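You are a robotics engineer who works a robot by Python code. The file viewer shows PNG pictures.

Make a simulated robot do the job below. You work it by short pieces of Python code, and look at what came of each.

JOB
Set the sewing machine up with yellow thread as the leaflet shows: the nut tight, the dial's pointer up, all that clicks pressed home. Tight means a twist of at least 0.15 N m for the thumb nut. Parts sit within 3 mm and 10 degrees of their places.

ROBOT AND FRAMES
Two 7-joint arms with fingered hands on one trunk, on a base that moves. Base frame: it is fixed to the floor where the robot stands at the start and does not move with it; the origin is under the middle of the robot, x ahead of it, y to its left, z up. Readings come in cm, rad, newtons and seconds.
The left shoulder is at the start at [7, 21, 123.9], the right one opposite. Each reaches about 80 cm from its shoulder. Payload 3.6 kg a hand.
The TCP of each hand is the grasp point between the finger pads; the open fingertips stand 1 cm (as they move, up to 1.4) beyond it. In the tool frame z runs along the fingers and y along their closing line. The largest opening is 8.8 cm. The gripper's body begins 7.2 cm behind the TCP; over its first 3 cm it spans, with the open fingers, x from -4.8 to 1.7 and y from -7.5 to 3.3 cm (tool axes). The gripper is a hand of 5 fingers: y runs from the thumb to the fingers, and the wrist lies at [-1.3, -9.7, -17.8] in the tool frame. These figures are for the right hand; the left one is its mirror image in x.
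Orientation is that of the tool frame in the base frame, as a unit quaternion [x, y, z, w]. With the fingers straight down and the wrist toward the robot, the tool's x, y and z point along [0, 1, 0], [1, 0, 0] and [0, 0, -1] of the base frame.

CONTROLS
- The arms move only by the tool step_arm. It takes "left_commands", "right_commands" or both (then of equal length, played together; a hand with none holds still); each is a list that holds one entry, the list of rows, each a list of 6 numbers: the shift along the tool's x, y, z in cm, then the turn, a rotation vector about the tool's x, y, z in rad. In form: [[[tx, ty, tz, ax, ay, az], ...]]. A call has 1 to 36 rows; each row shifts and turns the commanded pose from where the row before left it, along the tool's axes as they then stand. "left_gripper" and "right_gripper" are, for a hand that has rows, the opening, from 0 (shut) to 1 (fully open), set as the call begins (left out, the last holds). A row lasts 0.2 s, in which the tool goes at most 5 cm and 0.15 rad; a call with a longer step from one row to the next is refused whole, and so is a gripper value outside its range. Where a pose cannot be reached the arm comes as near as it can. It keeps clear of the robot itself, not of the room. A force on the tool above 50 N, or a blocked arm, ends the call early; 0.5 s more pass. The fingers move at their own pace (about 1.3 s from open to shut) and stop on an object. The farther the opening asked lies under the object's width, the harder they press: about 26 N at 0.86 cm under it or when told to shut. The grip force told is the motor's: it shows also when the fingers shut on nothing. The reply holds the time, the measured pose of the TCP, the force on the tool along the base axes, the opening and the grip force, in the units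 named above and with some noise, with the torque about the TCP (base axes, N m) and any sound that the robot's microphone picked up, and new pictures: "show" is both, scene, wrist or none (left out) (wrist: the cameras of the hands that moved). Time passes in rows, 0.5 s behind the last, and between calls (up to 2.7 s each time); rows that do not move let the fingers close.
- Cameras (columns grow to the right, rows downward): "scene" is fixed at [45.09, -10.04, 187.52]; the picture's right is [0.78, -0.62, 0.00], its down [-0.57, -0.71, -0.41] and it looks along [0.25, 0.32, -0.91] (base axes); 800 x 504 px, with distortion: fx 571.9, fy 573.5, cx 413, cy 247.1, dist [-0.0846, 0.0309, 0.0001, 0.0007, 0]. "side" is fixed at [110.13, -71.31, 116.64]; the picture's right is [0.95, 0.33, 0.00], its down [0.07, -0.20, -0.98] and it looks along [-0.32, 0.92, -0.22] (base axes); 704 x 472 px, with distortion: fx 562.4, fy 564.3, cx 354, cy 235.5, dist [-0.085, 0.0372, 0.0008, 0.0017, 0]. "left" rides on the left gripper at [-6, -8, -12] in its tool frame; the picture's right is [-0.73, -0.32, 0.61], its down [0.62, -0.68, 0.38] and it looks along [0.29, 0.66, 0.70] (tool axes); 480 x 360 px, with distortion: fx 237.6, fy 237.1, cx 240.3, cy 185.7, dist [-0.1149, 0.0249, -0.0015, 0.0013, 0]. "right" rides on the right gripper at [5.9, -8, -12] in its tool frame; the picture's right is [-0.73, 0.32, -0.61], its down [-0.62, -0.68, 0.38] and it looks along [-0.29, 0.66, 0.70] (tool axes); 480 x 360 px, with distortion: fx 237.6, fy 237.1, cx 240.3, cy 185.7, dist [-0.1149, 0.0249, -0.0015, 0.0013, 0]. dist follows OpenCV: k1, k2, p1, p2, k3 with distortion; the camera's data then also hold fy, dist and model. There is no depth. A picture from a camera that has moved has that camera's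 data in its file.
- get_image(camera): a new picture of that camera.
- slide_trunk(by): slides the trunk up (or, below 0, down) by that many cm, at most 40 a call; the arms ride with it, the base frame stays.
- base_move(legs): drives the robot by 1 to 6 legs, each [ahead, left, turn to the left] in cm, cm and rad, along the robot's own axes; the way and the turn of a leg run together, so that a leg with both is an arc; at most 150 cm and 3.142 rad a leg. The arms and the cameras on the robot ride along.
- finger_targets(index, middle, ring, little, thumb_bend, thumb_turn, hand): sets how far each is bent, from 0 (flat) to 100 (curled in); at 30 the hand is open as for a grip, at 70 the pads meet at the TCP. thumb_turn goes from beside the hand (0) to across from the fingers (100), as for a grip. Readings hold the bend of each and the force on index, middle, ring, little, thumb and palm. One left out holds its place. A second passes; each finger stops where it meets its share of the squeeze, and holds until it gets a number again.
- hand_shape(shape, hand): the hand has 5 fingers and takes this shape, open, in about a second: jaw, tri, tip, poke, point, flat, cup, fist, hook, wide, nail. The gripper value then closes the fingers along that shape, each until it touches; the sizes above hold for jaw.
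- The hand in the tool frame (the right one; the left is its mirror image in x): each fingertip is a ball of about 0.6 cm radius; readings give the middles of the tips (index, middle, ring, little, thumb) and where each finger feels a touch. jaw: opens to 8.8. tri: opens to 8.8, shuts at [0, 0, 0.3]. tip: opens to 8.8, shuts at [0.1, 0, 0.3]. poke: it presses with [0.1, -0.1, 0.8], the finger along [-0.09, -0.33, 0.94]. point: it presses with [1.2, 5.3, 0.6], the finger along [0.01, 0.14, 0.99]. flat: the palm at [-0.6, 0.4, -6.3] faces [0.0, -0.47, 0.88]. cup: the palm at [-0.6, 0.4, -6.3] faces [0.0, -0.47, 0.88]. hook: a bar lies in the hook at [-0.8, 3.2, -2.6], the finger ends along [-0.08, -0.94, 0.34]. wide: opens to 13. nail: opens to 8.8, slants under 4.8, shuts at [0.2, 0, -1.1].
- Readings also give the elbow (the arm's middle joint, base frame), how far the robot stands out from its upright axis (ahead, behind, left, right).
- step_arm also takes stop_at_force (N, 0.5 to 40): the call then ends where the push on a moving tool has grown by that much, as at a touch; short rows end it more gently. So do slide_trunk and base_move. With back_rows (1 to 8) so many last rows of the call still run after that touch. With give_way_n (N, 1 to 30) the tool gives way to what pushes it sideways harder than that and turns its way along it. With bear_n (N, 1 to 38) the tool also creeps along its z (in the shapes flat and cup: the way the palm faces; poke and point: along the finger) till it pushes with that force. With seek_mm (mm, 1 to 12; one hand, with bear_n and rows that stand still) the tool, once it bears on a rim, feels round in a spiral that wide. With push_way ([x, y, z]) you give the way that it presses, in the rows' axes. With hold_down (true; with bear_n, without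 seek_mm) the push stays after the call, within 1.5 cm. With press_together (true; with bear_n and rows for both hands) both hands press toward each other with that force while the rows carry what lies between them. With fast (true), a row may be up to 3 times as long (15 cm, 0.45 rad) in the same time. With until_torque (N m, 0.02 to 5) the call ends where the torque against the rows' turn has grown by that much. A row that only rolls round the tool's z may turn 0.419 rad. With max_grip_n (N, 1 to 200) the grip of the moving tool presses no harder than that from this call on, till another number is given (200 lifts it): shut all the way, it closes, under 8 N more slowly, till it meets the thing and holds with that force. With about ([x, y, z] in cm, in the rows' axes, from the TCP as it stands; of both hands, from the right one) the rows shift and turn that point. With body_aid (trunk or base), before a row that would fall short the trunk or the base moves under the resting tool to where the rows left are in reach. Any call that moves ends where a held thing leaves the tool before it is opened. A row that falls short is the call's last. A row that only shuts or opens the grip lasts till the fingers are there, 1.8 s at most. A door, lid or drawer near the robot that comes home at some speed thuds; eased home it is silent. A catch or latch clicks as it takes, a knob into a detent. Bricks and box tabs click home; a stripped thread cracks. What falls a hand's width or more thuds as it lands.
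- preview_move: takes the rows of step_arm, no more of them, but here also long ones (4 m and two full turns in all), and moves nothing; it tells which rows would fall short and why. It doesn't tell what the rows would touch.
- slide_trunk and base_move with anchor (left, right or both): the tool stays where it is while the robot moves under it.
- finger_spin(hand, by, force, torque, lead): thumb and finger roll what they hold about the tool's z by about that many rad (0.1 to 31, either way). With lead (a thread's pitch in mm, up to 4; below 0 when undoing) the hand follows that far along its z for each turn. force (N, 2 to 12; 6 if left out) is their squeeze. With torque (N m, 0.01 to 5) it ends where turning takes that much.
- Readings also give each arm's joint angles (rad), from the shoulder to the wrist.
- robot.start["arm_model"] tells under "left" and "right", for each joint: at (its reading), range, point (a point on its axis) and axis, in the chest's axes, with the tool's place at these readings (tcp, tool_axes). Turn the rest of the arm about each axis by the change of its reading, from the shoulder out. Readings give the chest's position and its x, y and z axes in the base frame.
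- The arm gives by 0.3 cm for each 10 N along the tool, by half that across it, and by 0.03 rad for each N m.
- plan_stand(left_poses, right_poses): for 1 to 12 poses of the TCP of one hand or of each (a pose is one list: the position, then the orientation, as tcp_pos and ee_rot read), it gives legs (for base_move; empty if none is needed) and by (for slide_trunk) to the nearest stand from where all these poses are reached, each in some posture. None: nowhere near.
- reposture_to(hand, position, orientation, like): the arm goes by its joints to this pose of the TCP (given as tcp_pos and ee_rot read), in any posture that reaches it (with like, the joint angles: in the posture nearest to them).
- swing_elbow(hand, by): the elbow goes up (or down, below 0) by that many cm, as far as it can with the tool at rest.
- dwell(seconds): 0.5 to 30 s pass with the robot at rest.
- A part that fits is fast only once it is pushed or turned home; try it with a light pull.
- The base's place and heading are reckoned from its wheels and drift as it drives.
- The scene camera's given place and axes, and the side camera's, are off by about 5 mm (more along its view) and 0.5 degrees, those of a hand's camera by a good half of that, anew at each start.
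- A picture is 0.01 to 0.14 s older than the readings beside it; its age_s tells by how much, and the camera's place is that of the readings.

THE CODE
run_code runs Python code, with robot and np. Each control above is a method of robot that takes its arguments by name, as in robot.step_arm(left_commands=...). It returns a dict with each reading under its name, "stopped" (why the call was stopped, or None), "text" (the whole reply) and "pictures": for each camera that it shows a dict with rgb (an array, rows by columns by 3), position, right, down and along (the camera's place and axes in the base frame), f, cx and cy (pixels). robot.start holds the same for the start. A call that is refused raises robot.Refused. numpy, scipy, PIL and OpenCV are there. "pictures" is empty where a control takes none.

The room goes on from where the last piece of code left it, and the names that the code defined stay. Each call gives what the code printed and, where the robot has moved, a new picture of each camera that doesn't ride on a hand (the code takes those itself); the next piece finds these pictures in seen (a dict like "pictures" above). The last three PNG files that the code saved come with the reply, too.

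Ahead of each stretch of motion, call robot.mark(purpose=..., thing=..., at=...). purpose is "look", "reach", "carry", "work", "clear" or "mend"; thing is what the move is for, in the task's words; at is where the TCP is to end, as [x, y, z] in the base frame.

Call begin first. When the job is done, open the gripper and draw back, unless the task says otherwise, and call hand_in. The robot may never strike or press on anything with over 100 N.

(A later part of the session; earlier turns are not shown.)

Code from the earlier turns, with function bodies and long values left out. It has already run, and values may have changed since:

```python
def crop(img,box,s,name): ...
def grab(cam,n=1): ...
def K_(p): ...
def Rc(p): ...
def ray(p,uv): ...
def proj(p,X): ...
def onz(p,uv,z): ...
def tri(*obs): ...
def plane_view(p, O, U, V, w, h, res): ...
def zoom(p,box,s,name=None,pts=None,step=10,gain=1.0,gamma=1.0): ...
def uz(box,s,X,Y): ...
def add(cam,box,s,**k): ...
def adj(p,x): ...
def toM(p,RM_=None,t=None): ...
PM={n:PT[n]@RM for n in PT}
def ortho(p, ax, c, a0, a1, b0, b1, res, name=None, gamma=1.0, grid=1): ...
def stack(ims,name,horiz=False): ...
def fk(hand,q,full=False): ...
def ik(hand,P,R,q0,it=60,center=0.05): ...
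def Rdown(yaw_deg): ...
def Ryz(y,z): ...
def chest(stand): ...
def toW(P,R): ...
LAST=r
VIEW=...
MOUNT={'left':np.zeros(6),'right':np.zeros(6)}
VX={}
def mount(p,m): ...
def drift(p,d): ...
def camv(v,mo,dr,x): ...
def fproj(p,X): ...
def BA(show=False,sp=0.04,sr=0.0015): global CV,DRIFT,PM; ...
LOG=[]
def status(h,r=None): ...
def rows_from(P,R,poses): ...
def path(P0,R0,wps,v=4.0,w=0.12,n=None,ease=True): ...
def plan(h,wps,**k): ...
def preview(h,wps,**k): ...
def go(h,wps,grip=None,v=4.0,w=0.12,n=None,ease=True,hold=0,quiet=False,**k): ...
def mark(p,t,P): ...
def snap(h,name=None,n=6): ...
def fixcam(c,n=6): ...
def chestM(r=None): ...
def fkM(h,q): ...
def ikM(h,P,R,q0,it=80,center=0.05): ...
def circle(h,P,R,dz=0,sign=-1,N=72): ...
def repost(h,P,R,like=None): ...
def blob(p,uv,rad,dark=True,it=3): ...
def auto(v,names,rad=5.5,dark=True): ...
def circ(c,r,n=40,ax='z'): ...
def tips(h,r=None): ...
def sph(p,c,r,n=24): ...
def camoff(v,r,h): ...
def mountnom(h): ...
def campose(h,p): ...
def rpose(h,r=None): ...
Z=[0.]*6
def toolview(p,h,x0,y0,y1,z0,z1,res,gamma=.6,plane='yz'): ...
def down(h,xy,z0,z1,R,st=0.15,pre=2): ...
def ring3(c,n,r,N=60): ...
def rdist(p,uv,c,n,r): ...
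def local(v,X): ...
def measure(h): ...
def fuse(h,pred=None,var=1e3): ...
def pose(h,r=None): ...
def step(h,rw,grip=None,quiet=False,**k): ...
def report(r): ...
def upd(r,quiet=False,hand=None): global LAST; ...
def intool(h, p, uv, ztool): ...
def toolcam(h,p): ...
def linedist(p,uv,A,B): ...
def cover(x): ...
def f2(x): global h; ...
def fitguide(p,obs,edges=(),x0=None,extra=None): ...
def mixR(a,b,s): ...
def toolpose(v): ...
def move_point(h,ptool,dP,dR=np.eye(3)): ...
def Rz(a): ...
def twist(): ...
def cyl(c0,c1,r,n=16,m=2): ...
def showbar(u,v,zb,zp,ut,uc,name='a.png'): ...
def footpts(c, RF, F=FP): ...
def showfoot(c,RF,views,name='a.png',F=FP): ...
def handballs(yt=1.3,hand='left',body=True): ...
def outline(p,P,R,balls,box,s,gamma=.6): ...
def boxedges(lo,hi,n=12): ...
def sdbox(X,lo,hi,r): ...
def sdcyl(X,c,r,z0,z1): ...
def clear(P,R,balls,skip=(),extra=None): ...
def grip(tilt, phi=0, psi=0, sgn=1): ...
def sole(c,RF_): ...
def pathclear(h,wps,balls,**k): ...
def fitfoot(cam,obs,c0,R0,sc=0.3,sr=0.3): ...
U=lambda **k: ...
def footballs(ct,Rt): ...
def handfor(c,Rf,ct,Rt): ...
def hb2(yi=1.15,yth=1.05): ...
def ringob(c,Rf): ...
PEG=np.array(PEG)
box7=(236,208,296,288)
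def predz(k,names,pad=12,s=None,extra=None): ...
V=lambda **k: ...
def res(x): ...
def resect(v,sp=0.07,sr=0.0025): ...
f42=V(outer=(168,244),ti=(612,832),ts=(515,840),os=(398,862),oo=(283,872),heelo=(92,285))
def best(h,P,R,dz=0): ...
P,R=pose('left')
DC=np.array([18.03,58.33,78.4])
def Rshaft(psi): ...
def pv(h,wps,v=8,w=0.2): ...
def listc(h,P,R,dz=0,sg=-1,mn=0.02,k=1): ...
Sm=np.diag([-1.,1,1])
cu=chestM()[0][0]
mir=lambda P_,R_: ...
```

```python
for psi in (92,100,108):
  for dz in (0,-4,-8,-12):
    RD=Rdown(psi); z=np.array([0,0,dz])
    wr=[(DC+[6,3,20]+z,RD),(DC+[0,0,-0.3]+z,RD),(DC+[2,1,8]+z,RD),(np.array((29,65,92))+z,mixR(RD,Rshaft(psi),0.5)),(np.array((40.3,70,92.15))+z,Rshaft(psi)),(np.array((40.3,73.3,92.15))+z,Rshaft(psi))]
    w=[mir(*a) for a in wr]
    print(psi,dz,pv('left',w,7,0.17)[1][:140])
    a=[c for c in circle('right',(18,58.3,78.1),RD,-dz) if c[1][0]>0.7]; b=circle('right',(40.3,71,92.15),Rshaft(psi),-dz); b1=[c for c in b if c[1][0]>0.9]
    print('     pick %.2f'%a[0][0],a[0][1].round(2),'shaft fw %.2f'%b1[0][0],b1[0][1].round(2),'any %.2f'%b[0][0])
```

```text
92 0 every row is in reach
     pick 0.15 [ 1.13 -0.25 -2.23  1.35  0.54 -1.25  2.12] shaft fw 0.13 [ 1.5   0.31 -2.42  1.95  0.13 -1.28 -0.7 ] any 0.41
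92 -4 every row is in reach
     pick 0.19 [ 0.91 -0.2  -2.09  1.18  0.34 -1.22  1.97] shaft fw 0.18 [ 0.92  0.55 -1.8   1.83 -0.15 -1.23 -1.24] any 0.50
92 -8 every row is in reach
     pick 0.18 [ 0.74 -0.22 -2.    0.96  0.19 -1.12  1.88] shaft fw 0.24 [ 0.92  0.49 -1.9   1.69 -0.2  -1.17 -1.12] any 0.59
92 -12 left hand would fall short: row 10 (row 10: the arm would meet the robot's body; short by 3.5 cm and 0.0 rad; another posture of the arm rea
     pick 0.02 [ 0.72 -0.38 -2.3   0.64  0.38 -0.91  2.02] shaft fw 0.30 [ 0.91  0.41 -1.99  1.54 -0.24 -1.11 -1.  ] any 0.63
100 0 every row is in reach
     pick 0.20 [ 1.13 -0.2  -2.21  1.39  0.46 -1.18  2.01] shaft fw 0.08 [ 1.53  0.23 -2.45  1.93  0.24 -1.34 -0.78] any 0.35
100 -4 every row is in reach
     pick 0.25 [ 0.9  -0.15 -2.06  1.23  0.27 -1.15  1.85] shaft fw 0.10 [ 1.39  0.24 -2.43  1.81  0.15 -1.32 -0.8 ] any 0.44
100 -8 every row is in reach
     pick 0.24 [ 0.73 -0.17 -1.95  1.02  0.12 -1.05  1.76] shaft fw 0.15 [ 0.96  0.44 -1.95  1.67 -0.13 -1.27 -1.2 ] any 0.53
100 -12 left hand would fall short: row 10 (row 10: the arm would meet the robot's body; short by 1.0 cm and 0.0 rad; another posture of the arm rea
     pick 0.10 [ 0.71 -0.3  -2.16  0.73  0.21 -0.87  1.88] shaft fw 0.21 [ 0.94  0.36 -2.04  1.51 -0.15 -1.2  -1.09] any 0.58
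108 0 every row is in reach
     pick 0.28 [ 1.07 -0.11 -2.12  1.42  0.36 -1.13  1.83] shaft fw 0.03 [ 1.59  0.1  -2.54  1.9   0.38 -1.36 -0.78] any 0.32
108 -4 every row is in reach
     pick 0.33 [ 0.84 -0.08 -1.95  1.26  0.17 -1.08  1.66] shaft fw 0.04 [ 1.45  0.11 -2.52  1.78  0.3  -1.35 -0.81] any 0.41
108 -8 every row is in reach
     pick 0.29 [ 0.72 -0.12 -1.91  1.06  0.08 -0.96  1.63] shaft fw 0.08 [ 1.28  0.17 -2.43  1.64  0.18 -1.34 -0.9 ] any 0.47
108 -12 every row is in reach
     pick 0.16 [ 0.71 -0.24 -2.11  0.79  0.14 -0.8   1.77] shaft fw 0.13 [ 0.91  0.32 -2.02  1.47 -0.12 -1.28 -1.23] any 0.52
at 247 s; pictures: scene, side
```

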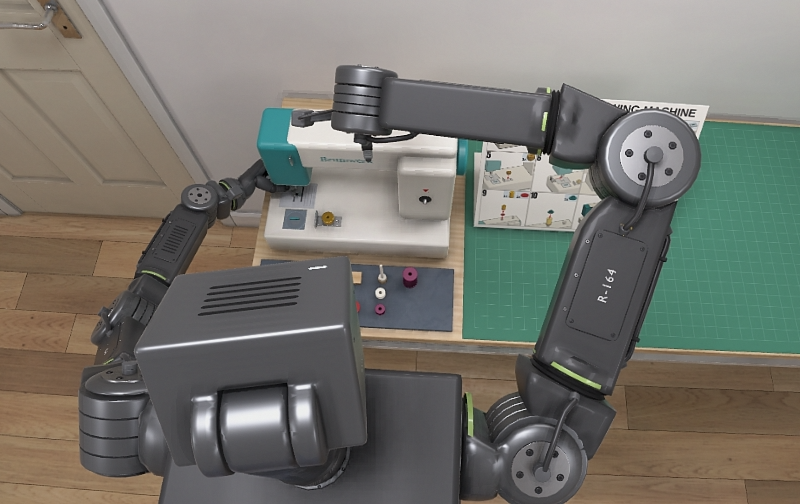

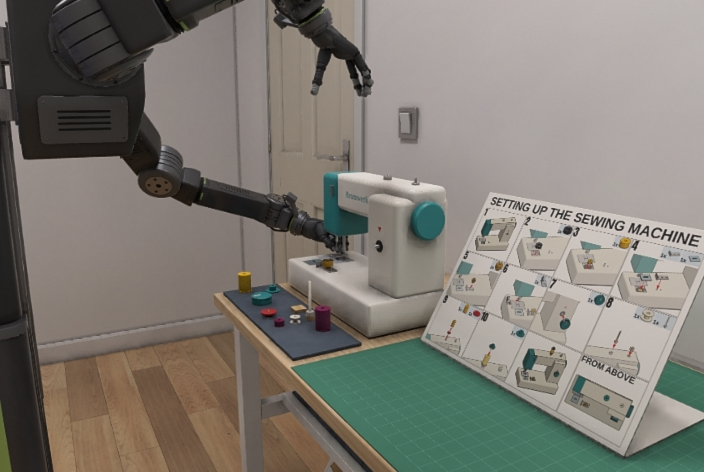

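```python
P,R=pose('left')
mark('clear','presser foot',P+[-11,-4,4])
r=step('left',[Z],grip=0.24)
P,R=pose('left')
w=[(P+[-1.4,0,0.2],R),(P+[-4.5,-0.7,1.0],R),(P+[-11,-4,4],R)]
pathclear('left',w,handballs(1.65))
p=snap('left','L45')
zoom(p,box7,12,'b.png',step=5,gamma=.75,gain=1.3)
```

```text
left P [12.34 80.95 84.95] y [-0.086, 0.996, 0.029] z [0.847, 0.088, -0.525] F [-0.33 -0.69 -0.1 ] M [0.01 0.01 0.  ] w 2.14 grip 0.0 ff [0.0, 0.0, 0.0, 0.0, 0.0, 0.0] q [0.51, 0.53, -0.59, 0.94, 2.04, -0.61, -0.35]
  t=249.2 stopped: None []
  meas-pred [-0.   -0.03 -0.03]
min clearance 0.74 needle at [11.86 80.95 85.01] step 0 of 26
at 249 s; pictures: scene, side, b.png
```

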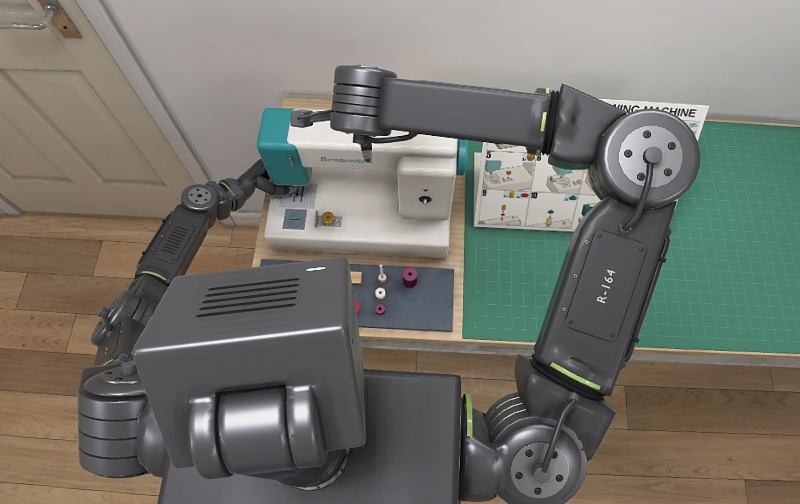

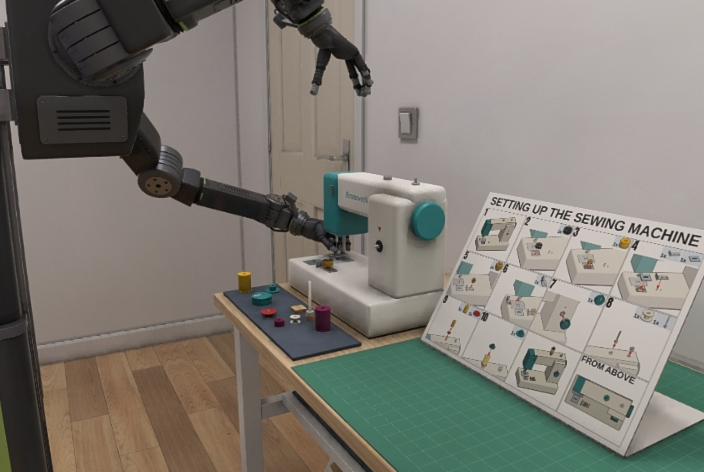

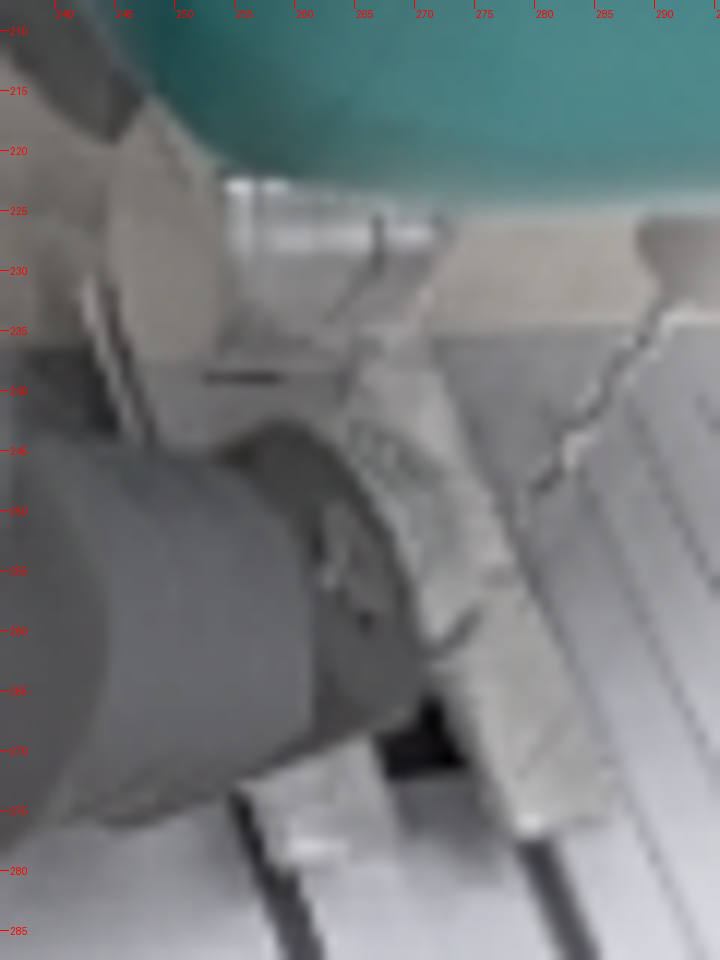

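```python
r=go('left',w,v=3,hold=1)
p=snap('left','L46',n=8)
c=fproj(p,PEG).astype(int)
zoom(p,(0,0,480,360),2,'a.png',step=20)
b=(c[0]-35,c[1]-25,c[0]+45,c[1]+45); print(b)
zoom(p,b,12,'b.png',step=5,pts=fproj(p,np.array([PM[n] for n in ('H','sFL','sFR','npFR','npFL','wBL','wBR')])))
```

```text
left P [ 1.13 76.96 89.  ] y [-0.085, 0.996, 0.029] z [0.848, 0.087, -0.523] F [-0.13  0.15  1.4 ] M [-0.01 -0.01 -0.02] w 2.14 grip 0.0 ff [0.1, 0.0, 0.1, 0.0, 0.0, 0.0] q [0.39, 0.76, -0.43, 1.06, 2.12, -0.79, -0.35]
  t=251.1 stopped: None []
  meas-pred [-0.3   0.02  0.07]
(np.int64(294), np.int64(195), np.int64(374), np.int64(265))
at 251 s; pictures: scene, side, a.png, b.png
```

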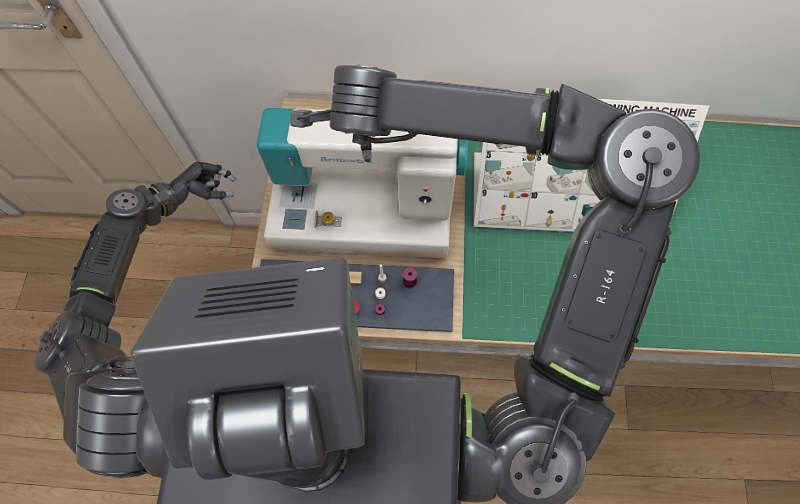

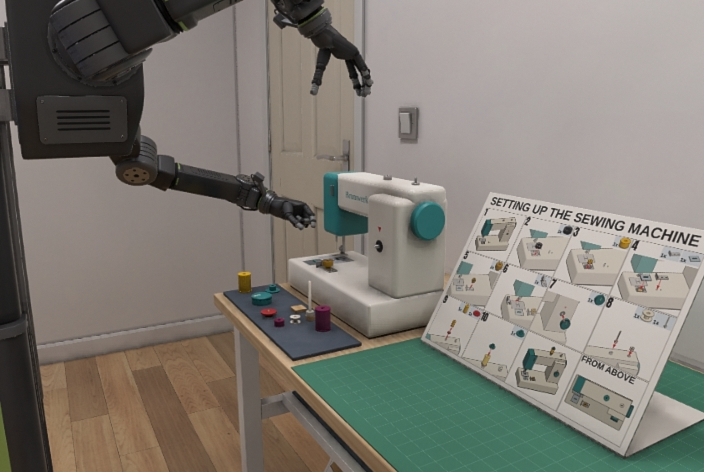

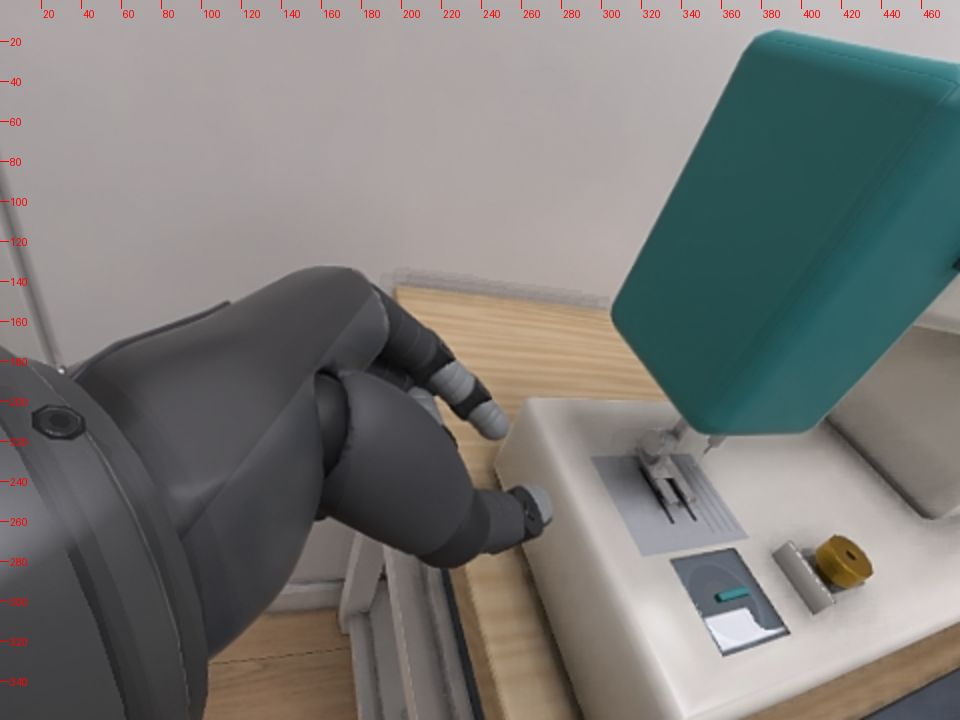

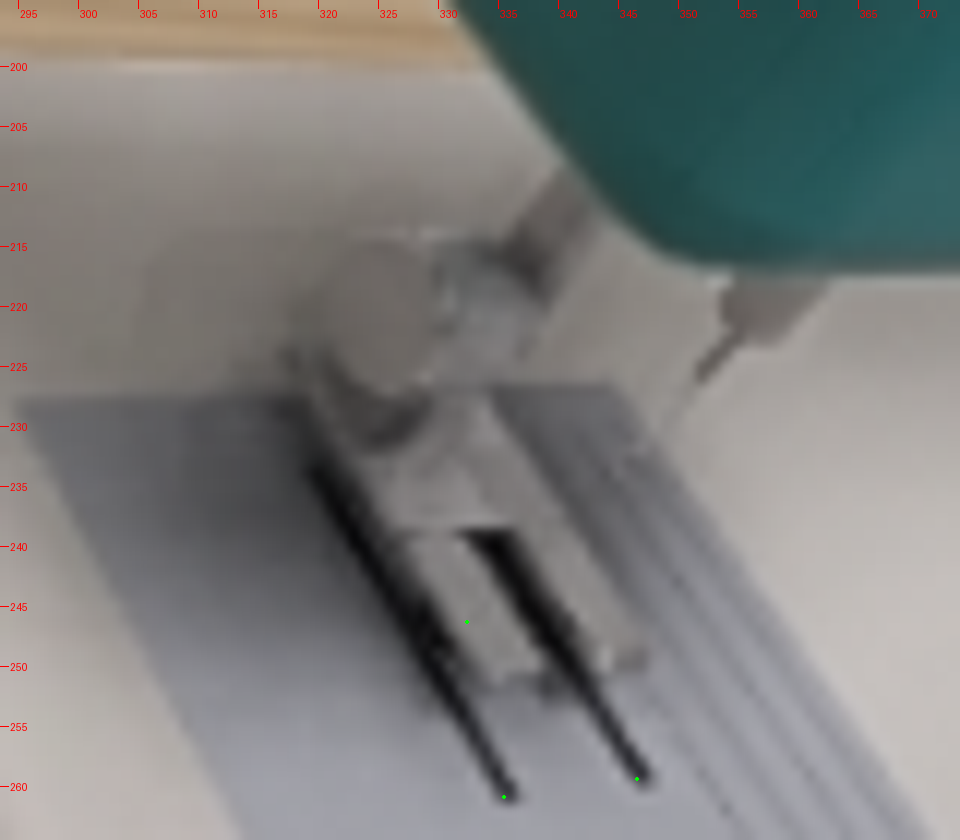

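```python
for n,XY in dict(ti=(646,662),ts=(603,672),os=(537,683),oo=(492,688)).items():
    print(n,tri((p,uz(b,12,*XY)),(CV['L42'],f42[n])))
psi=97; RD=Rdown(psi); DC=np.array([17.95,58.35,78.4])
q0=np.array(LAST['right_joint angles'])
HR=np.array([19.5,58.5,91])
cs=[c for c in circle('right',HR,RD,5) if c[1][0]>0.7]; q1=cs[0][1]; print(cs[0])
c0,Rch=chestM(); c0=c0+[0,0,5]
B=handballs(4.9,'right')
for s in np.linspace(0,1,15):
    q=q0*(1-s)+q1*s; pp,rr,pts_,axs=fk('right',q,True); Pw=c0+Rch@pp; Rw_=Rch@rr
    line=np.array([32.1,70.2,126])*(1-s)+HR*s
    print(round(s,2),Pw.round(1),'z axis',Rw_[:,2].round(2),'wrist',(c0+Rch@pts_[5]).round(0),'elbow',(c0+Rch@pts_[3]).round(0),'clear %.1f'%clear(Pw,Rw_,B)[0],clear(Pw,Rw_,B)[1],'off line %.0f'%np.linalg.norm(np.cross(Pw-HR,(line-HR+1e-6)/np.linalg.norm(line-HR+1e-6))))
```

```text
ti (array([14.22, 77.96, 83.81]), [array([-0.1, -0.3]), array([0.2, 0.4])])
ts (array([13.61, 77.92, 83.85]), [array([-0.3, -0.6]), array([0.4, 1.1])])
os (array([13.04, 77.98, 83.66]), [array([-0.2, -0.5]), array([0.3, 0.9])])
oo (array([12.27, 77.87, 83.89]), [array([-0.3, -0.7]), array([0.5, 1.3])])
(np.float64(0.16969506709598692), array([ 1.44, -0.2 , -2.25,  1.67,  0.69, -1.24,  2.18]), array([ 44.31,  55.97, 126.3 ]))
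0.0 [ 32.1  69.7 126.1] z axis [ 0.  0. -1.] wrist [ 33.  60. 144.] elbow [ 62.  53. 145.] clear 22.0 arm off line 0
0.07 [ 26.8  66.4 122.5] z axis [-0.29 -0.21 -0.93] wrist [ 32.  61. 141.] elbow [ 61.  54. 144.] clear 18.3 arm off line 4
0.14 [ 22.   63.  120.3] z axis [-0.56 -0.36 -0.75] wrist [ 31.  61. 138.] elbow [ 59.  55. 143.] clear 17.3 arm off line 9
0.21 [ 17.8  60.4 119.3] z axis [-0.78 -0.38 -0.5 ] wrist [ 30.  61. 136.] elbow [ 58.  56. 142.] clear 18.4 arm off line 13
0.29 [ 14.2  58.9 118.9] z axis [-0.93 -0.27 -0.27] wrist [ 29.  61. 133.] elbow [ 57.  56. 140.] clear 20.2 head off line 16
0.36 [ 11.4  58.5 118.4] z axis [-0.99 -0.04 -0.11] wrist [ 28.  60. 130.] elbow [ 55.  57. 139.] clear 22.0 head off line 18
0.43 [  9.3  59.1 117.3] z axis [-0.97  0.23 -0.08] wrist [ 27.  60. 127.] elbow [ 54.  57. 138.] clear 20.0 arm off line 19
0.5 [  8.1  60.1 115.4] z axis [-0.87  0.46 -0.18] wrist [ 26.  59. 125.] elbow [ 53.  57. 136.] clear 18.2 arm off line 19
0.57 [  7.6  61.2 112.6] z axis [-0.71  0.61 -0.36] wrist [ 25.  58. 122.] elbow [ 52.  58. 135.] clear 15.4 head off line 19
0.64 [  7.9  62.1 109.2] z axis [-0.52  0.64 -0.57] wrist [ 25.  57. 120.] elbow [ 50.  58. 133.] clear 13.0 head off line 17
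0.71 [  8.9  62.4 105.3] z axis [-0.33  0.55 -0.76] wrist [ 24.  56. 117.] elbow [ 49.  57. 132.] clear 12.7 lever off line 15
0.79 [ 10.6  62.3 101.3] z axis [-0.19  0.4  -0.9 ] wrist [ 23.  54. 115.] elbow [ 48.  57. 130.] clear 13.3 head off line 12
0.86 [13.  61.5 97.4] z axis [-0.09  0.23 -0.97] wrist [ 23.  53. 113.] elbow [ 47.  57. 129.] clear 12.1 lever off line 8
0.93 [15.9 60.2 93.8] z axis [-0.04  0.09 -1.  ] wrist [ 22.  51. 111.] elbow [ 46.  57. 128.] clear 11.3 bed off line 4
1.0 [19.5 58.5 91. ] z axis [-0.  0. -1.] wrist [ 22.  49. 109.] elbow [ 44.  56. 126.] clear 9.0 bed off line 0
at 251 s; pictures: none, as the robot has not moved
```

```python
mark('reach','dial',HR)
r=upd(robot.slide_trunk(by=5))
try:
    r=repost('right',HR,RD,like=q1)
except robot.Refused as e:
    print('refused',e)
```

```text
left P [ 0.91 76.98 93.97] y [-0.084, 0.996, 0.029] z [0.847, 0.087, -0.524] F [0.02 0.28 0.6 ] M [-0.01  0.   -0.01] w 2.14 grip 0.0 ff [0.0, 0.1, 0.0, 0.1, 0.0, 0.2] q [0.4, 0.78, -0.47, 1.06, 2.16, -0.78, -0.36]
right P [ 31.98  70.2  125.96] y [-0.001, 1.0, -0.001] z [0.003, -0.001, -1.0] F [ 0.85 -0.05  0.4 ] M [ 0.02 -0.02 -0.01] w 8.77 grip 0.0 ff [0.1, 0.1, 0.0, 0.1, 0.0, 0.1] q [2.05, 0.39, -1.72, 1.87, -1.78, 1.42, -1.64]
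  t=252.4 stopped: None []
right P [19.45 58.6  91.04] y [-0.125, 0.992, 0.001] z [0.004, 0.002, -1.0] F [0.17 0.41 0.1 ] M [ 0.02 -0.01 -0.01] w 8.79 grip 0.0 ff [0.0, 0.0, 0.0, 0.0, 0.0, 0.0] q [1.2, -0.05, -2.0, 1.68, 0.49, -1.42, 1.93]
  t=256.6 stopped: None []
at 257 s; pictures: scene, side
```

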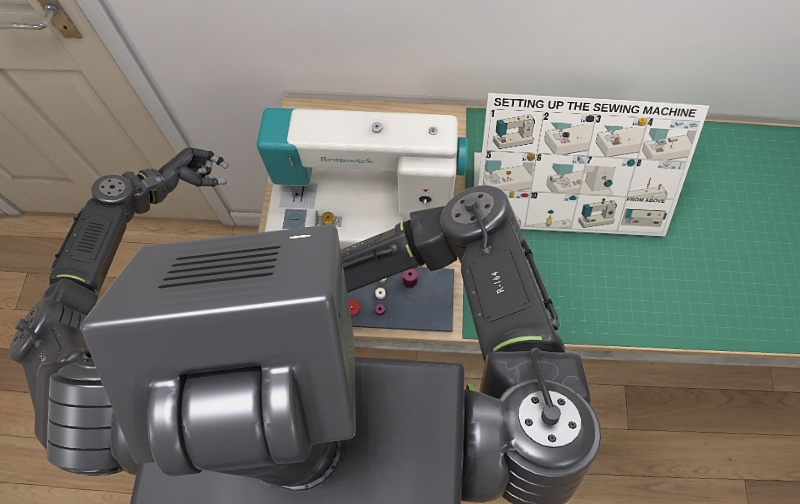

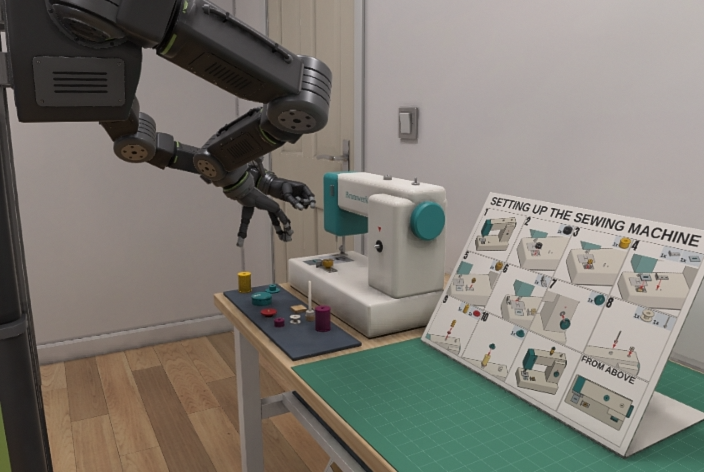

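```python
p=snap('right','R2',n=8)
names=['cap','yspool','dial','ptr_in','ptr_out','felt','pintop','wbob','pspool','pbob','matBL','matFL','npFL','npFR','wFL','wFR','wBL','wBR','disc','tri','sFL','sFR']
zoom(p,(0,0,480,360),2.6,'a.png',step=20,pts=fproj(p,np.array([PM[n] for n in names])))
w=[(DC+[0,0,4],RD),(DC+[0,0,-0.3],RD),(DC+[2,1,8],RD),((29,65,92),mixR(RD,Rshaft(psi),0.5)),((40.3,70,92.15),Rshaft(psi)),((40.3,73.3,92.15),Rshaft(psi))]
print(pv('right',w,5,0.15))
```

```text
(28, 'every row is in reach')
at 257 s; pictures: scene, side, a.png
```

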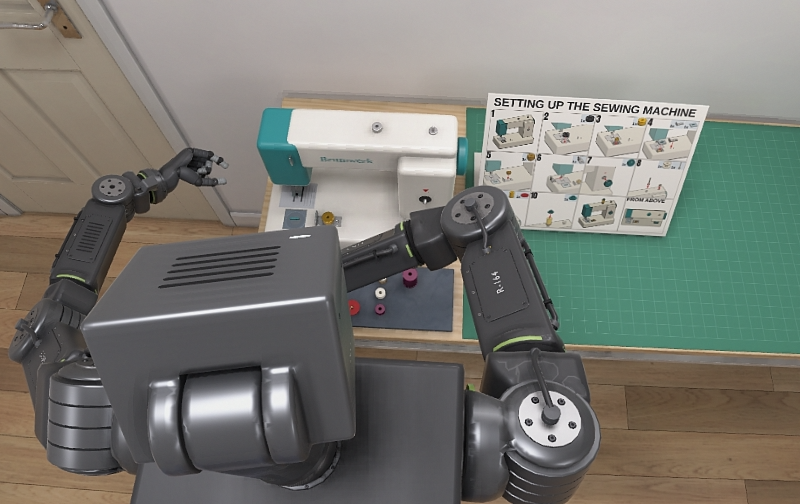

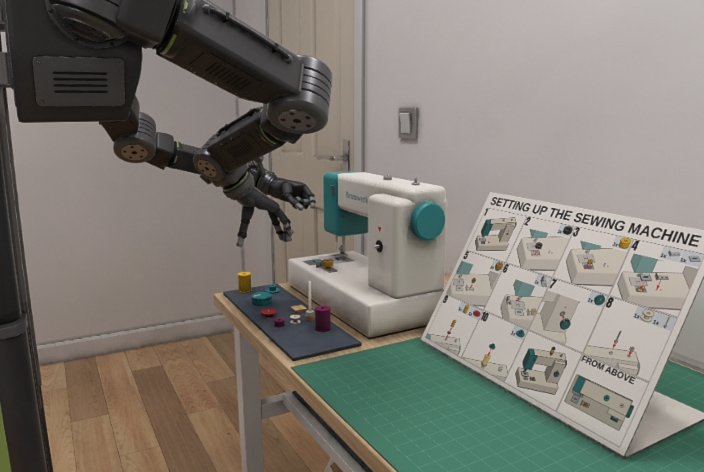

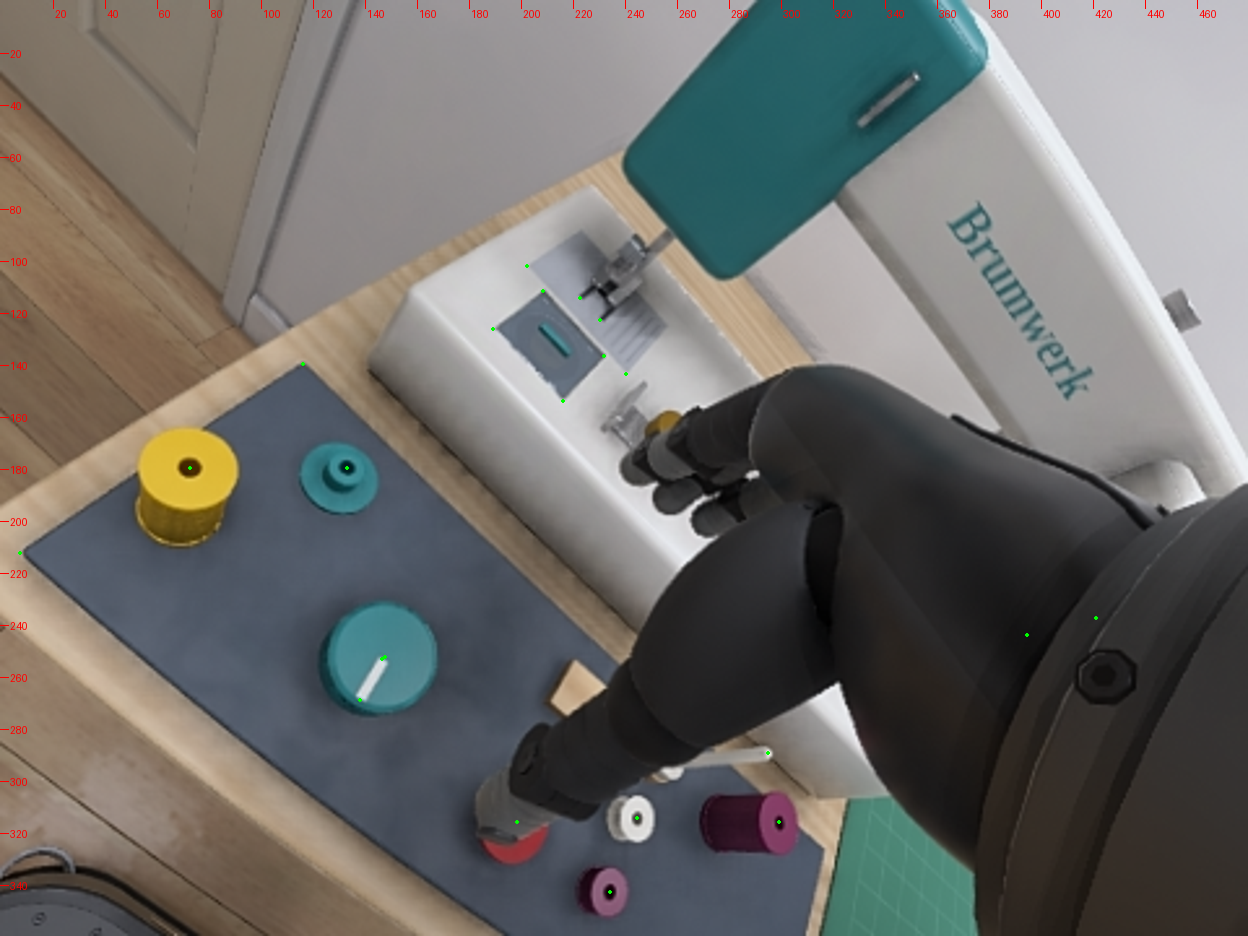

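```python
auto('R2',['cap','yspool','wbob','pspool','pbob'],rad=5)
bA=(180,75,280,165); zoom(p,bA,10,'a.png',step=10,gamma=.9)
stack([ortho(p,'z',78.42,14.5,21.5,54.8,61.8,90,None,0.9,1),ortho(p,'v',80.5,10.5,16.5,81.5,88.5,90,None,0.9,1)],'b.png',True)
for v in ('L30','L31'): auto(v,['cap','wbob','pbob']+(['pspool'] if v=='L30' else []),rad=6)
```

```text
cap [ 0.1 -0.2] yspool [ 0.1 -0.1] wbob [0.  0.1] pspool [0.3 0.3] pbob [0.  0.2] 
cap [0.  0.5] wbob [-0.1  0.9] pbob [-0.2  1.2] pspool [-0.2  0.8] 
cap [-0.1  0.1] wbob [-0.1  0.6] pbob [-0.   0.7]
at 257 s; pictures: a.png, b.png
```

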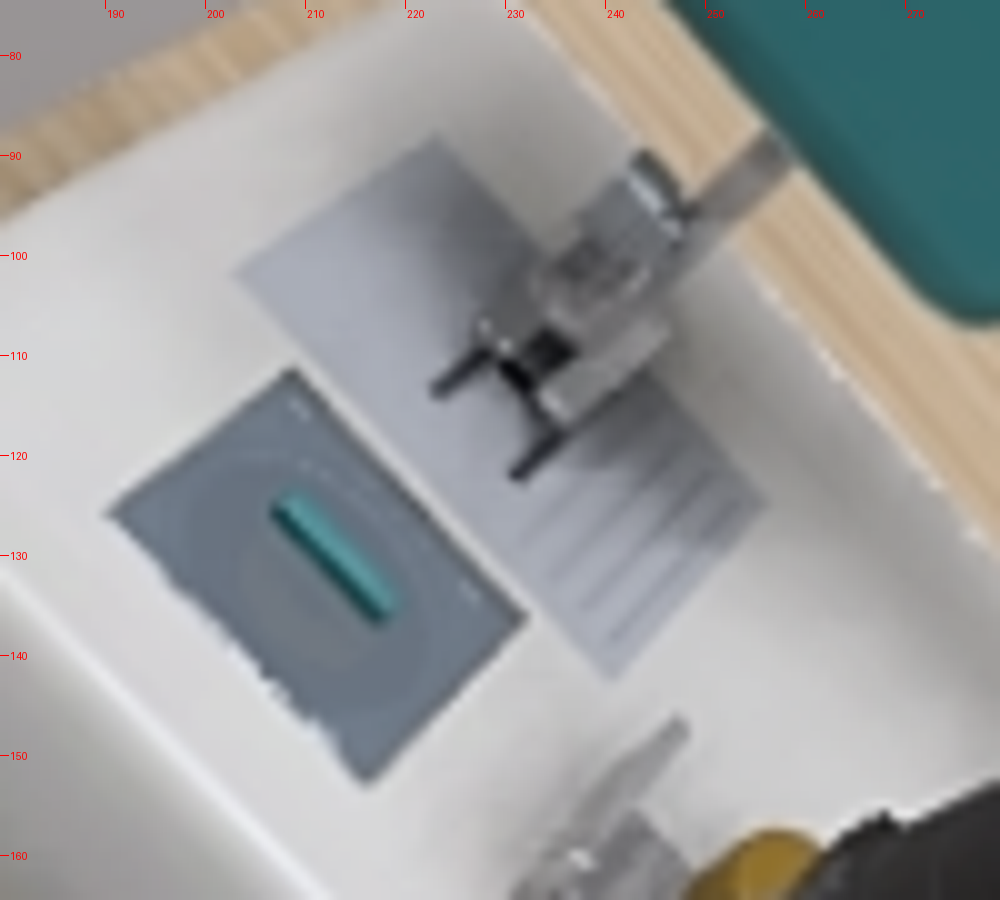

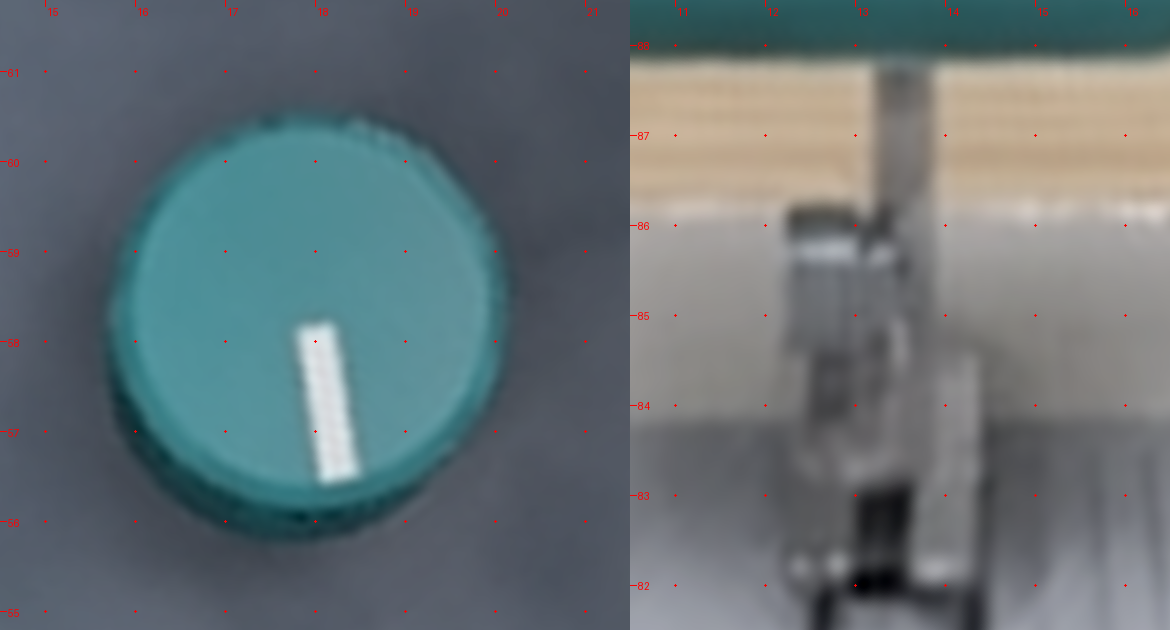

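```python
add('R2',bA,10,npFL=(229,273),npFR=(612,683),npBR=(769,502),wBL=(292,366),wBR=(529,618),wFL=(104,514),wFR=(367,789),sFL=(433,394),sFR=(512,478))
BA(sp=0.07,sr=0.0025)
stack([ortho(CV[v],'z',78.42,14.5,21.5,54.8,61.8,70,None,0.9,1) for v in ('R2','L30','L31')],'a.png',True)
print(VX['R2'], local('R2',PM['dial']), PM['dial'])
```

```text
cost 99.7 mountL [-0.32  0.05  0.21 -0.12 -0.06  0.04] mountR [ 0.28  0.06 -0.03  0.02  0.15 -0.28] drift [-0.48 -0.34  0.02 -0.01 -0.    0.43]
R2 [ 0.    0.01 -0.02 -0.05 -0.    0.03] rms 0.12 []
[ 0.    0.01 -0.02 -0.   -0.    0.  ] [18.   58.34 78.34] [18.   58.33 78.32]
at 257 s; pictures: a.png
```

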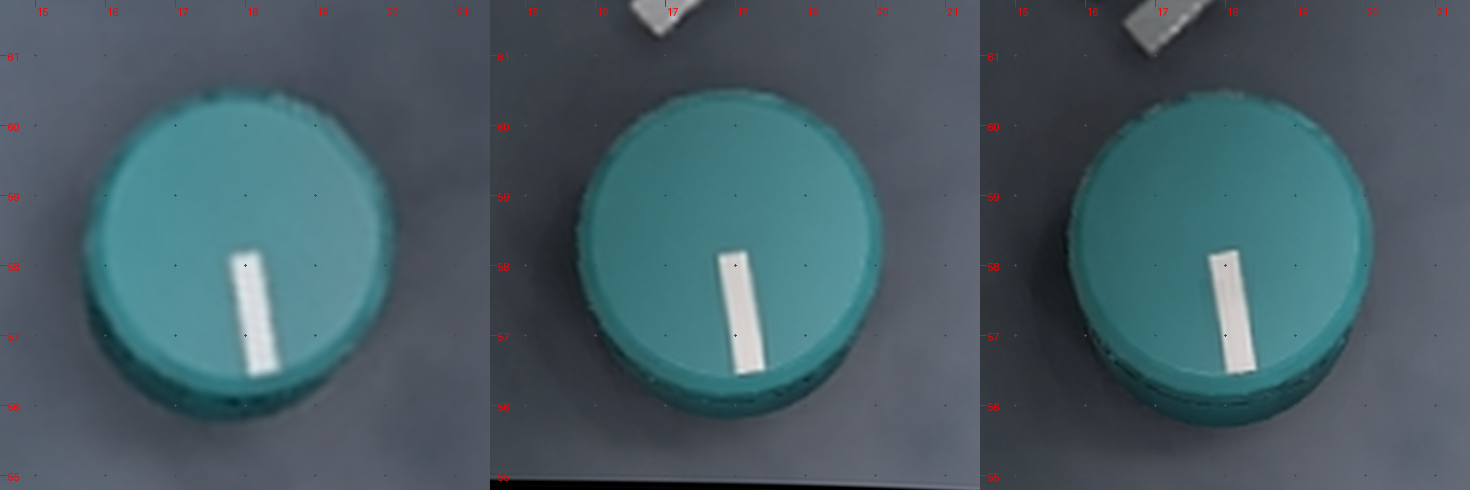

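```python
for L in LOG:
    if L['left_shape']=='tri': print(round(L['clock'],1),L['left_width'],np.round(L['left_fingertips'],2)[[0,1,4]].tolist(),L['left_finger forces'])
DC=np.array([17.95,58.35,78.4])
mark('reach','dial',DC)
r=upd(robot.hand_shape(shape='tri',hand='right'),hand='right')
print(np.round(LAST['right_fingertips'],2))
```

```text
3.6 8.67 [[-0.67, 4.88, 0.16], [0.74, 4.98, 0.31], [0.05, -5.08, 0.11]] [0.1, 0.0, 0.1, 0.1, 0.0, 0.0]
5.2 8.67 [[-0.67, 4.88, 0.16], [0.74, 4.98, 0.31], [0.05, -5.08, 0.11]] [0.0, 0.0, 0.0, 0.0, 0.0, 0.0]
7.9 8.67 [[-0.67, 4.88, 0.16], [0.74, 4.98, 0.31], [0.05, -5.08, 0.11]] [0.0, 0.0, 0.0, 0.0, 0.1, 0.0]
11.1 4.81 [[-0.73, 3.0, 0.32], [0.72, 3.01, 0.3], [0.08, -3.11, 0.13]] [0.1, 0.1, 0.0, 0.0, 0.1, 0.0]
12.6 4.81 [[-0.73, 3.0, 0.32], [0.72, 3.01, 0.3], [0.08, -3.11, 0.13]] [0.0, 0.0, 0.1, 0.0, 0.0, 0.0]
14.5 2.98 [[-0.73, 1.96, 0.31], [0.74, 1.93, 0.33], [-0.04, -2.18, 0.2]] [2.8, 3.1, 0.0, 0.0, 5.6, 0.0]
18.0 2.89 [[-0.74, 1.84, 0.31], [0.74, 1.93, 0.33], [0.04, -2.18, 0.32]] [3.1, 4.1, 0.1, 0.0, 7.1, 0.1]
20.7 2.88 [[-0.74, 1.84, 0.31], [0.74, 1.93, 0.33], [-0.09, -2.19, 0.3]] [3.4, 4.1, 0.0, 0.0, 7.6, 0.0]
22.5 4.06 [[-0.8, 2.58, 0.29], [0.79, 2.78, 0.29], [-0.06, -2.74, 0.25]] [0.1, 0.1, 0.0, 0.1, 0.2, 0.0]
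23.5 4.03 [[-0.8, 2.58, 0.29], [0.82, 2.55, 0.23], [-0.06, -2.74, 0.25]] [0.1, 2.3, 0.0, 0.0, 0.1, 0.0]
26.8 1.4 [[-0.67, 1.27, 0.3], [0.8, 1.2, 0.26], [-0.01, -1.41, 0.14]] [0.0, 0.0, 0.0, 0.0, 0.5, 0.1]
28.1 1.44 [[-0.67, 1.27, 0.3], [0.8, 1.2, 0.26], [-0.01, -1.41, 0.14]] [1.2, 0.2, 0.0, 0.0, 10.5, 0.1]
30.6 3.33 [[-0.7, 2.16, 0.33], [0.69, 2.22, 0.31], [0.02, -2.33, 0.28]] [0.0, 0.0, 0.0, 0.0, 0.0, 0.1]
32.0 3.33 [[-0.7, 2.16, 0.33], [0.69, 2.22, 0.31], [0.02, -2.33, 0.28]] [0.0, 0.1, 0.1, 0.0, 0.1, 0.0]
33.5 1.43 [[-0.67, 1.3, 0.43], [0.71, 1.08, 0.31], [0.0, -1.51, 0.22]] [1.6, 2.4, 0.0, 0.0, 3.7, 0.0]
36.4 1.27 [[-0.77, 1.21, 0.22], [0.69, 1.0, 0.39], [0.02, -1.61, 0.36]] [1.8, 2.1, 0.0, 0.1, 3.5, 0.0]
38.6 1.44 [[-0.7, 1.11, 0.23], [0.69, 1.0, 0.39], [-0.09, -1.55, 0.22]] [1.9, 2.9, 0.0, 0.0, 3.7, 0.0]
40.5 2.73 [[-0.71, 1.85, 0.34], [0.66, 1.86, 0.34], [0.05, -1.82, 0.17]] [4.2, 3.1, 0.0, 0.1, 5.5, 0.1]
42.8 2.67 [[-0.67, 2.03, 0.25], [0.66, 1.86, 0.34], [0.05, -1.82, 0.17]] [0.0, 0.0, 0.0, 0.0, 0.0, 0.0]
right P [19.48 58.62 91.05] y [-0.125, 0.992, 0.001] z [0.004, 0.002, -1.0] F [-0.37 -0.19  0.4 ] M [-0.01  0.01  0.01] w 8.62 grip 0.1 ff [0.1, 0.1, 0.0, 0.0, 0.1, 0.0] q [1.2, -0.05, -2.0, 1.68, 0.49, -1.42, 1.93]
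  t=257.5 stopped: None []
[[ 0.69  4.96  0.29]
 [-0.69  4.99  0.27]
 [-2.03 -0.62 -4.4 ]
 [-3.   -0.77 -4.73]
 [ 0.   -5.1   0.13]]
at 257 s; pictures: scene, side
```

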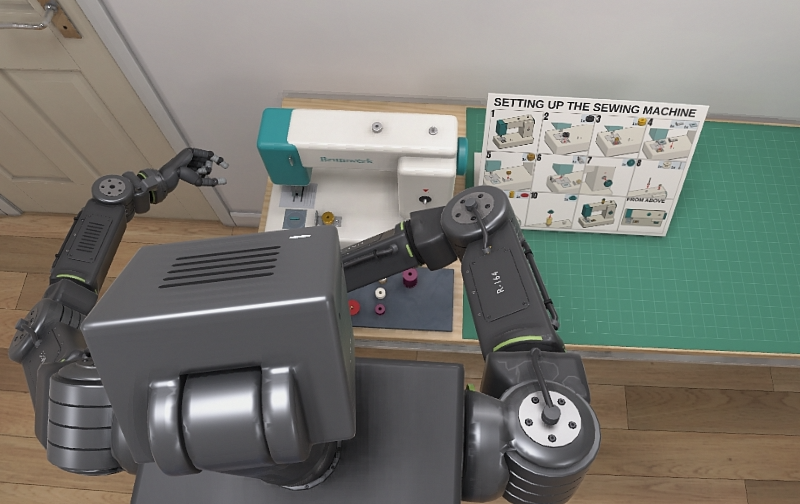

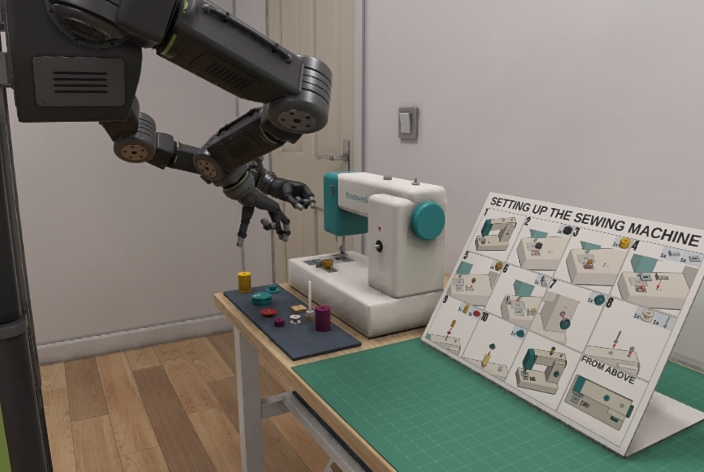

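```python
PGd=np.array([17.95,58.35,77.95])
mark('reach','dial',PGd)
w=[(PGd+[0.1,0,4],RD),(PGd,RD)]
print(pv('right',w,2.5,0.1))
r=go('right',w,grip=0.68,v=2.5,hold=1)
p=snap('right','R3',n=6)
tcr=toolcam('right',p)
zoom(p,(150,150,310,310),6,'a.png',step=10,pts=fproj(p,np.r_[circ((17.95,58.35,78.2),2.17),circ((17.95,58.35,76.65),2.17)]))
print(tips('right')[[0,1,4]])
```

```text
(8, 'every row is in reach')
right P [17.9  58.21 77.91] y [-0.124, 0.992, -0.004] z [-0.002, -0.005, -1.0] F [ 0.22  0.06 -0.1 ] M [-0.01  0.01 -0.01] w 5.81 grip 0.1 ff [0.1, 0.0, 0.1, 0.0, 0.0, 0.0] q [0.68, -0.1, -1.78, 1.18, 0.04, -1.18, 1.66]
  t=259.6 stopped: None []
  meas-pred [-0.06 -0.18 -0.06]
[[16.67 61.62 77.49]
 [18.07 61.9  77.69]
 [18.32 54.59 77.67]]
at 260 s; pictures: scene, side, a.png
```

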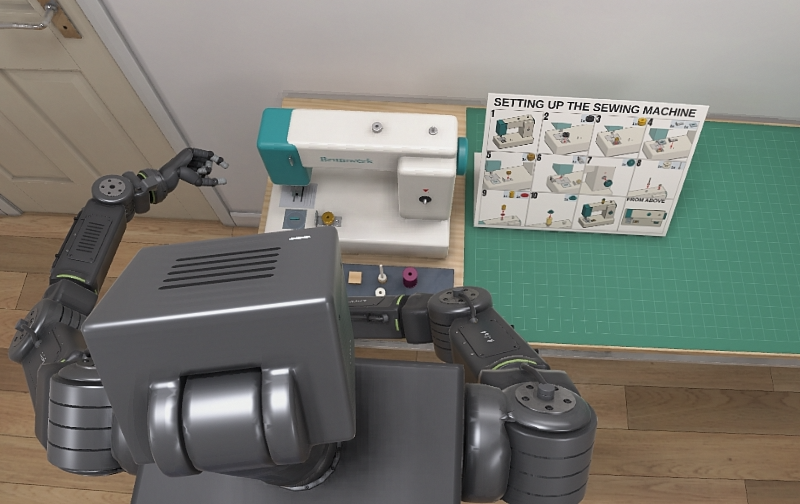

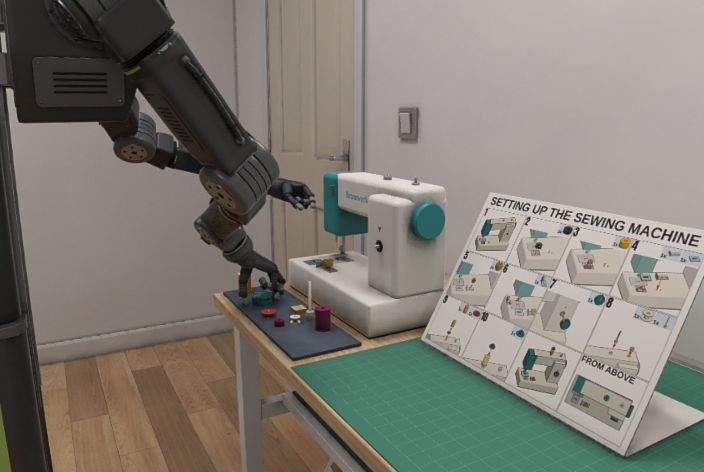

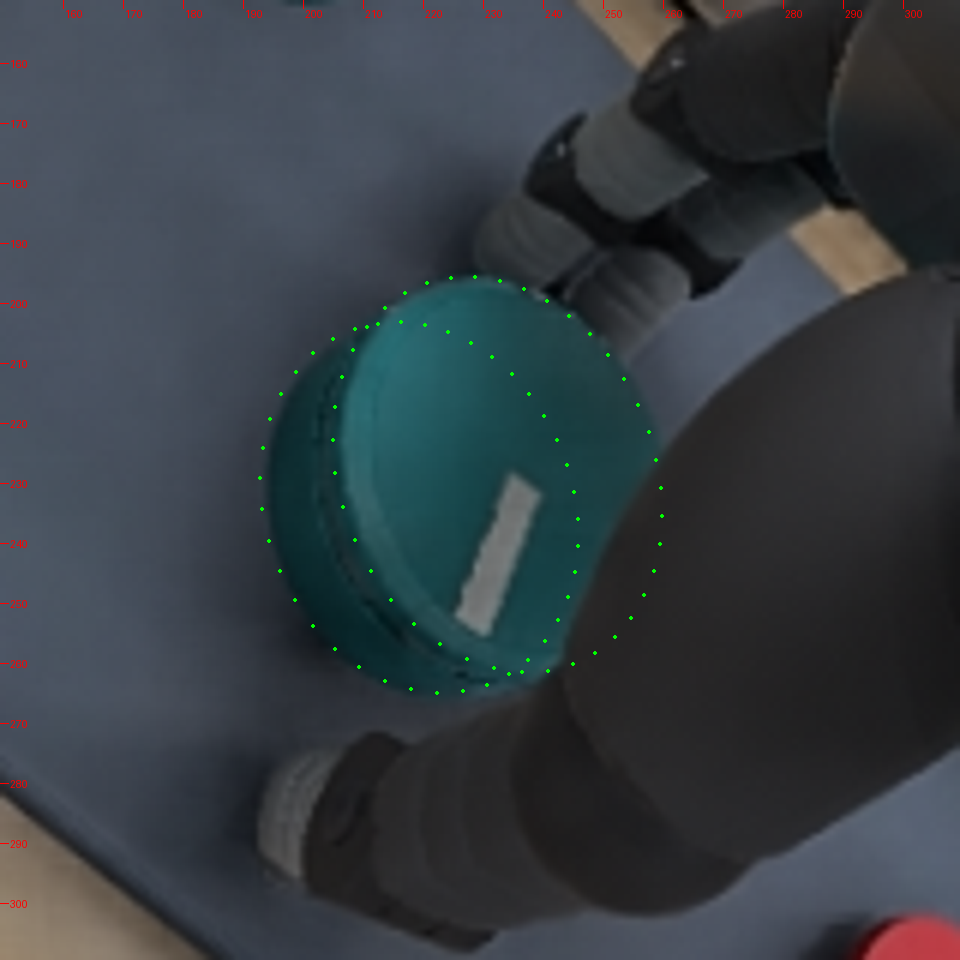

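```python
r=step('right',[Z],grip=0,max_grip_n=12)
p=snap('right','R4',n=8)
bD=(180,180,280,280)
stack([zoom(mount(VIEW['R3'][0],MOUNT['right']),bD,8,step=10,gamma=.7),zoom(p,bD,8,step=10,gamma=.7)],'a.png',True)
print(np.round(LAST['right_fingertips'],2)[[0,1,4]])
```

```text
right P [17.9  58.21 77.89] y [-0.124, 0.992, -0.004] z [-0.002, -0.004, -1.0] F [0.66 0.31 0.  ] M [-0.   -0.01  0.03] w 3.75 grip 7.9 ff [1.9, 3.2, 0.0, 0.0, 5.0, 0.0] q [0.68, -0.09, -1.78, 1.18, 0.04, -1.18, 1.66]
  t=261.1 stopped: None []
  meas-pred [-0.   -0.02 -0.02]
[[ 0.84  2.41  0.33]
 [-0.71  2.36  0.31]
 [-0.05 -2.56  0.21]]
at 261 s; pictures: scene, side, a.png
```

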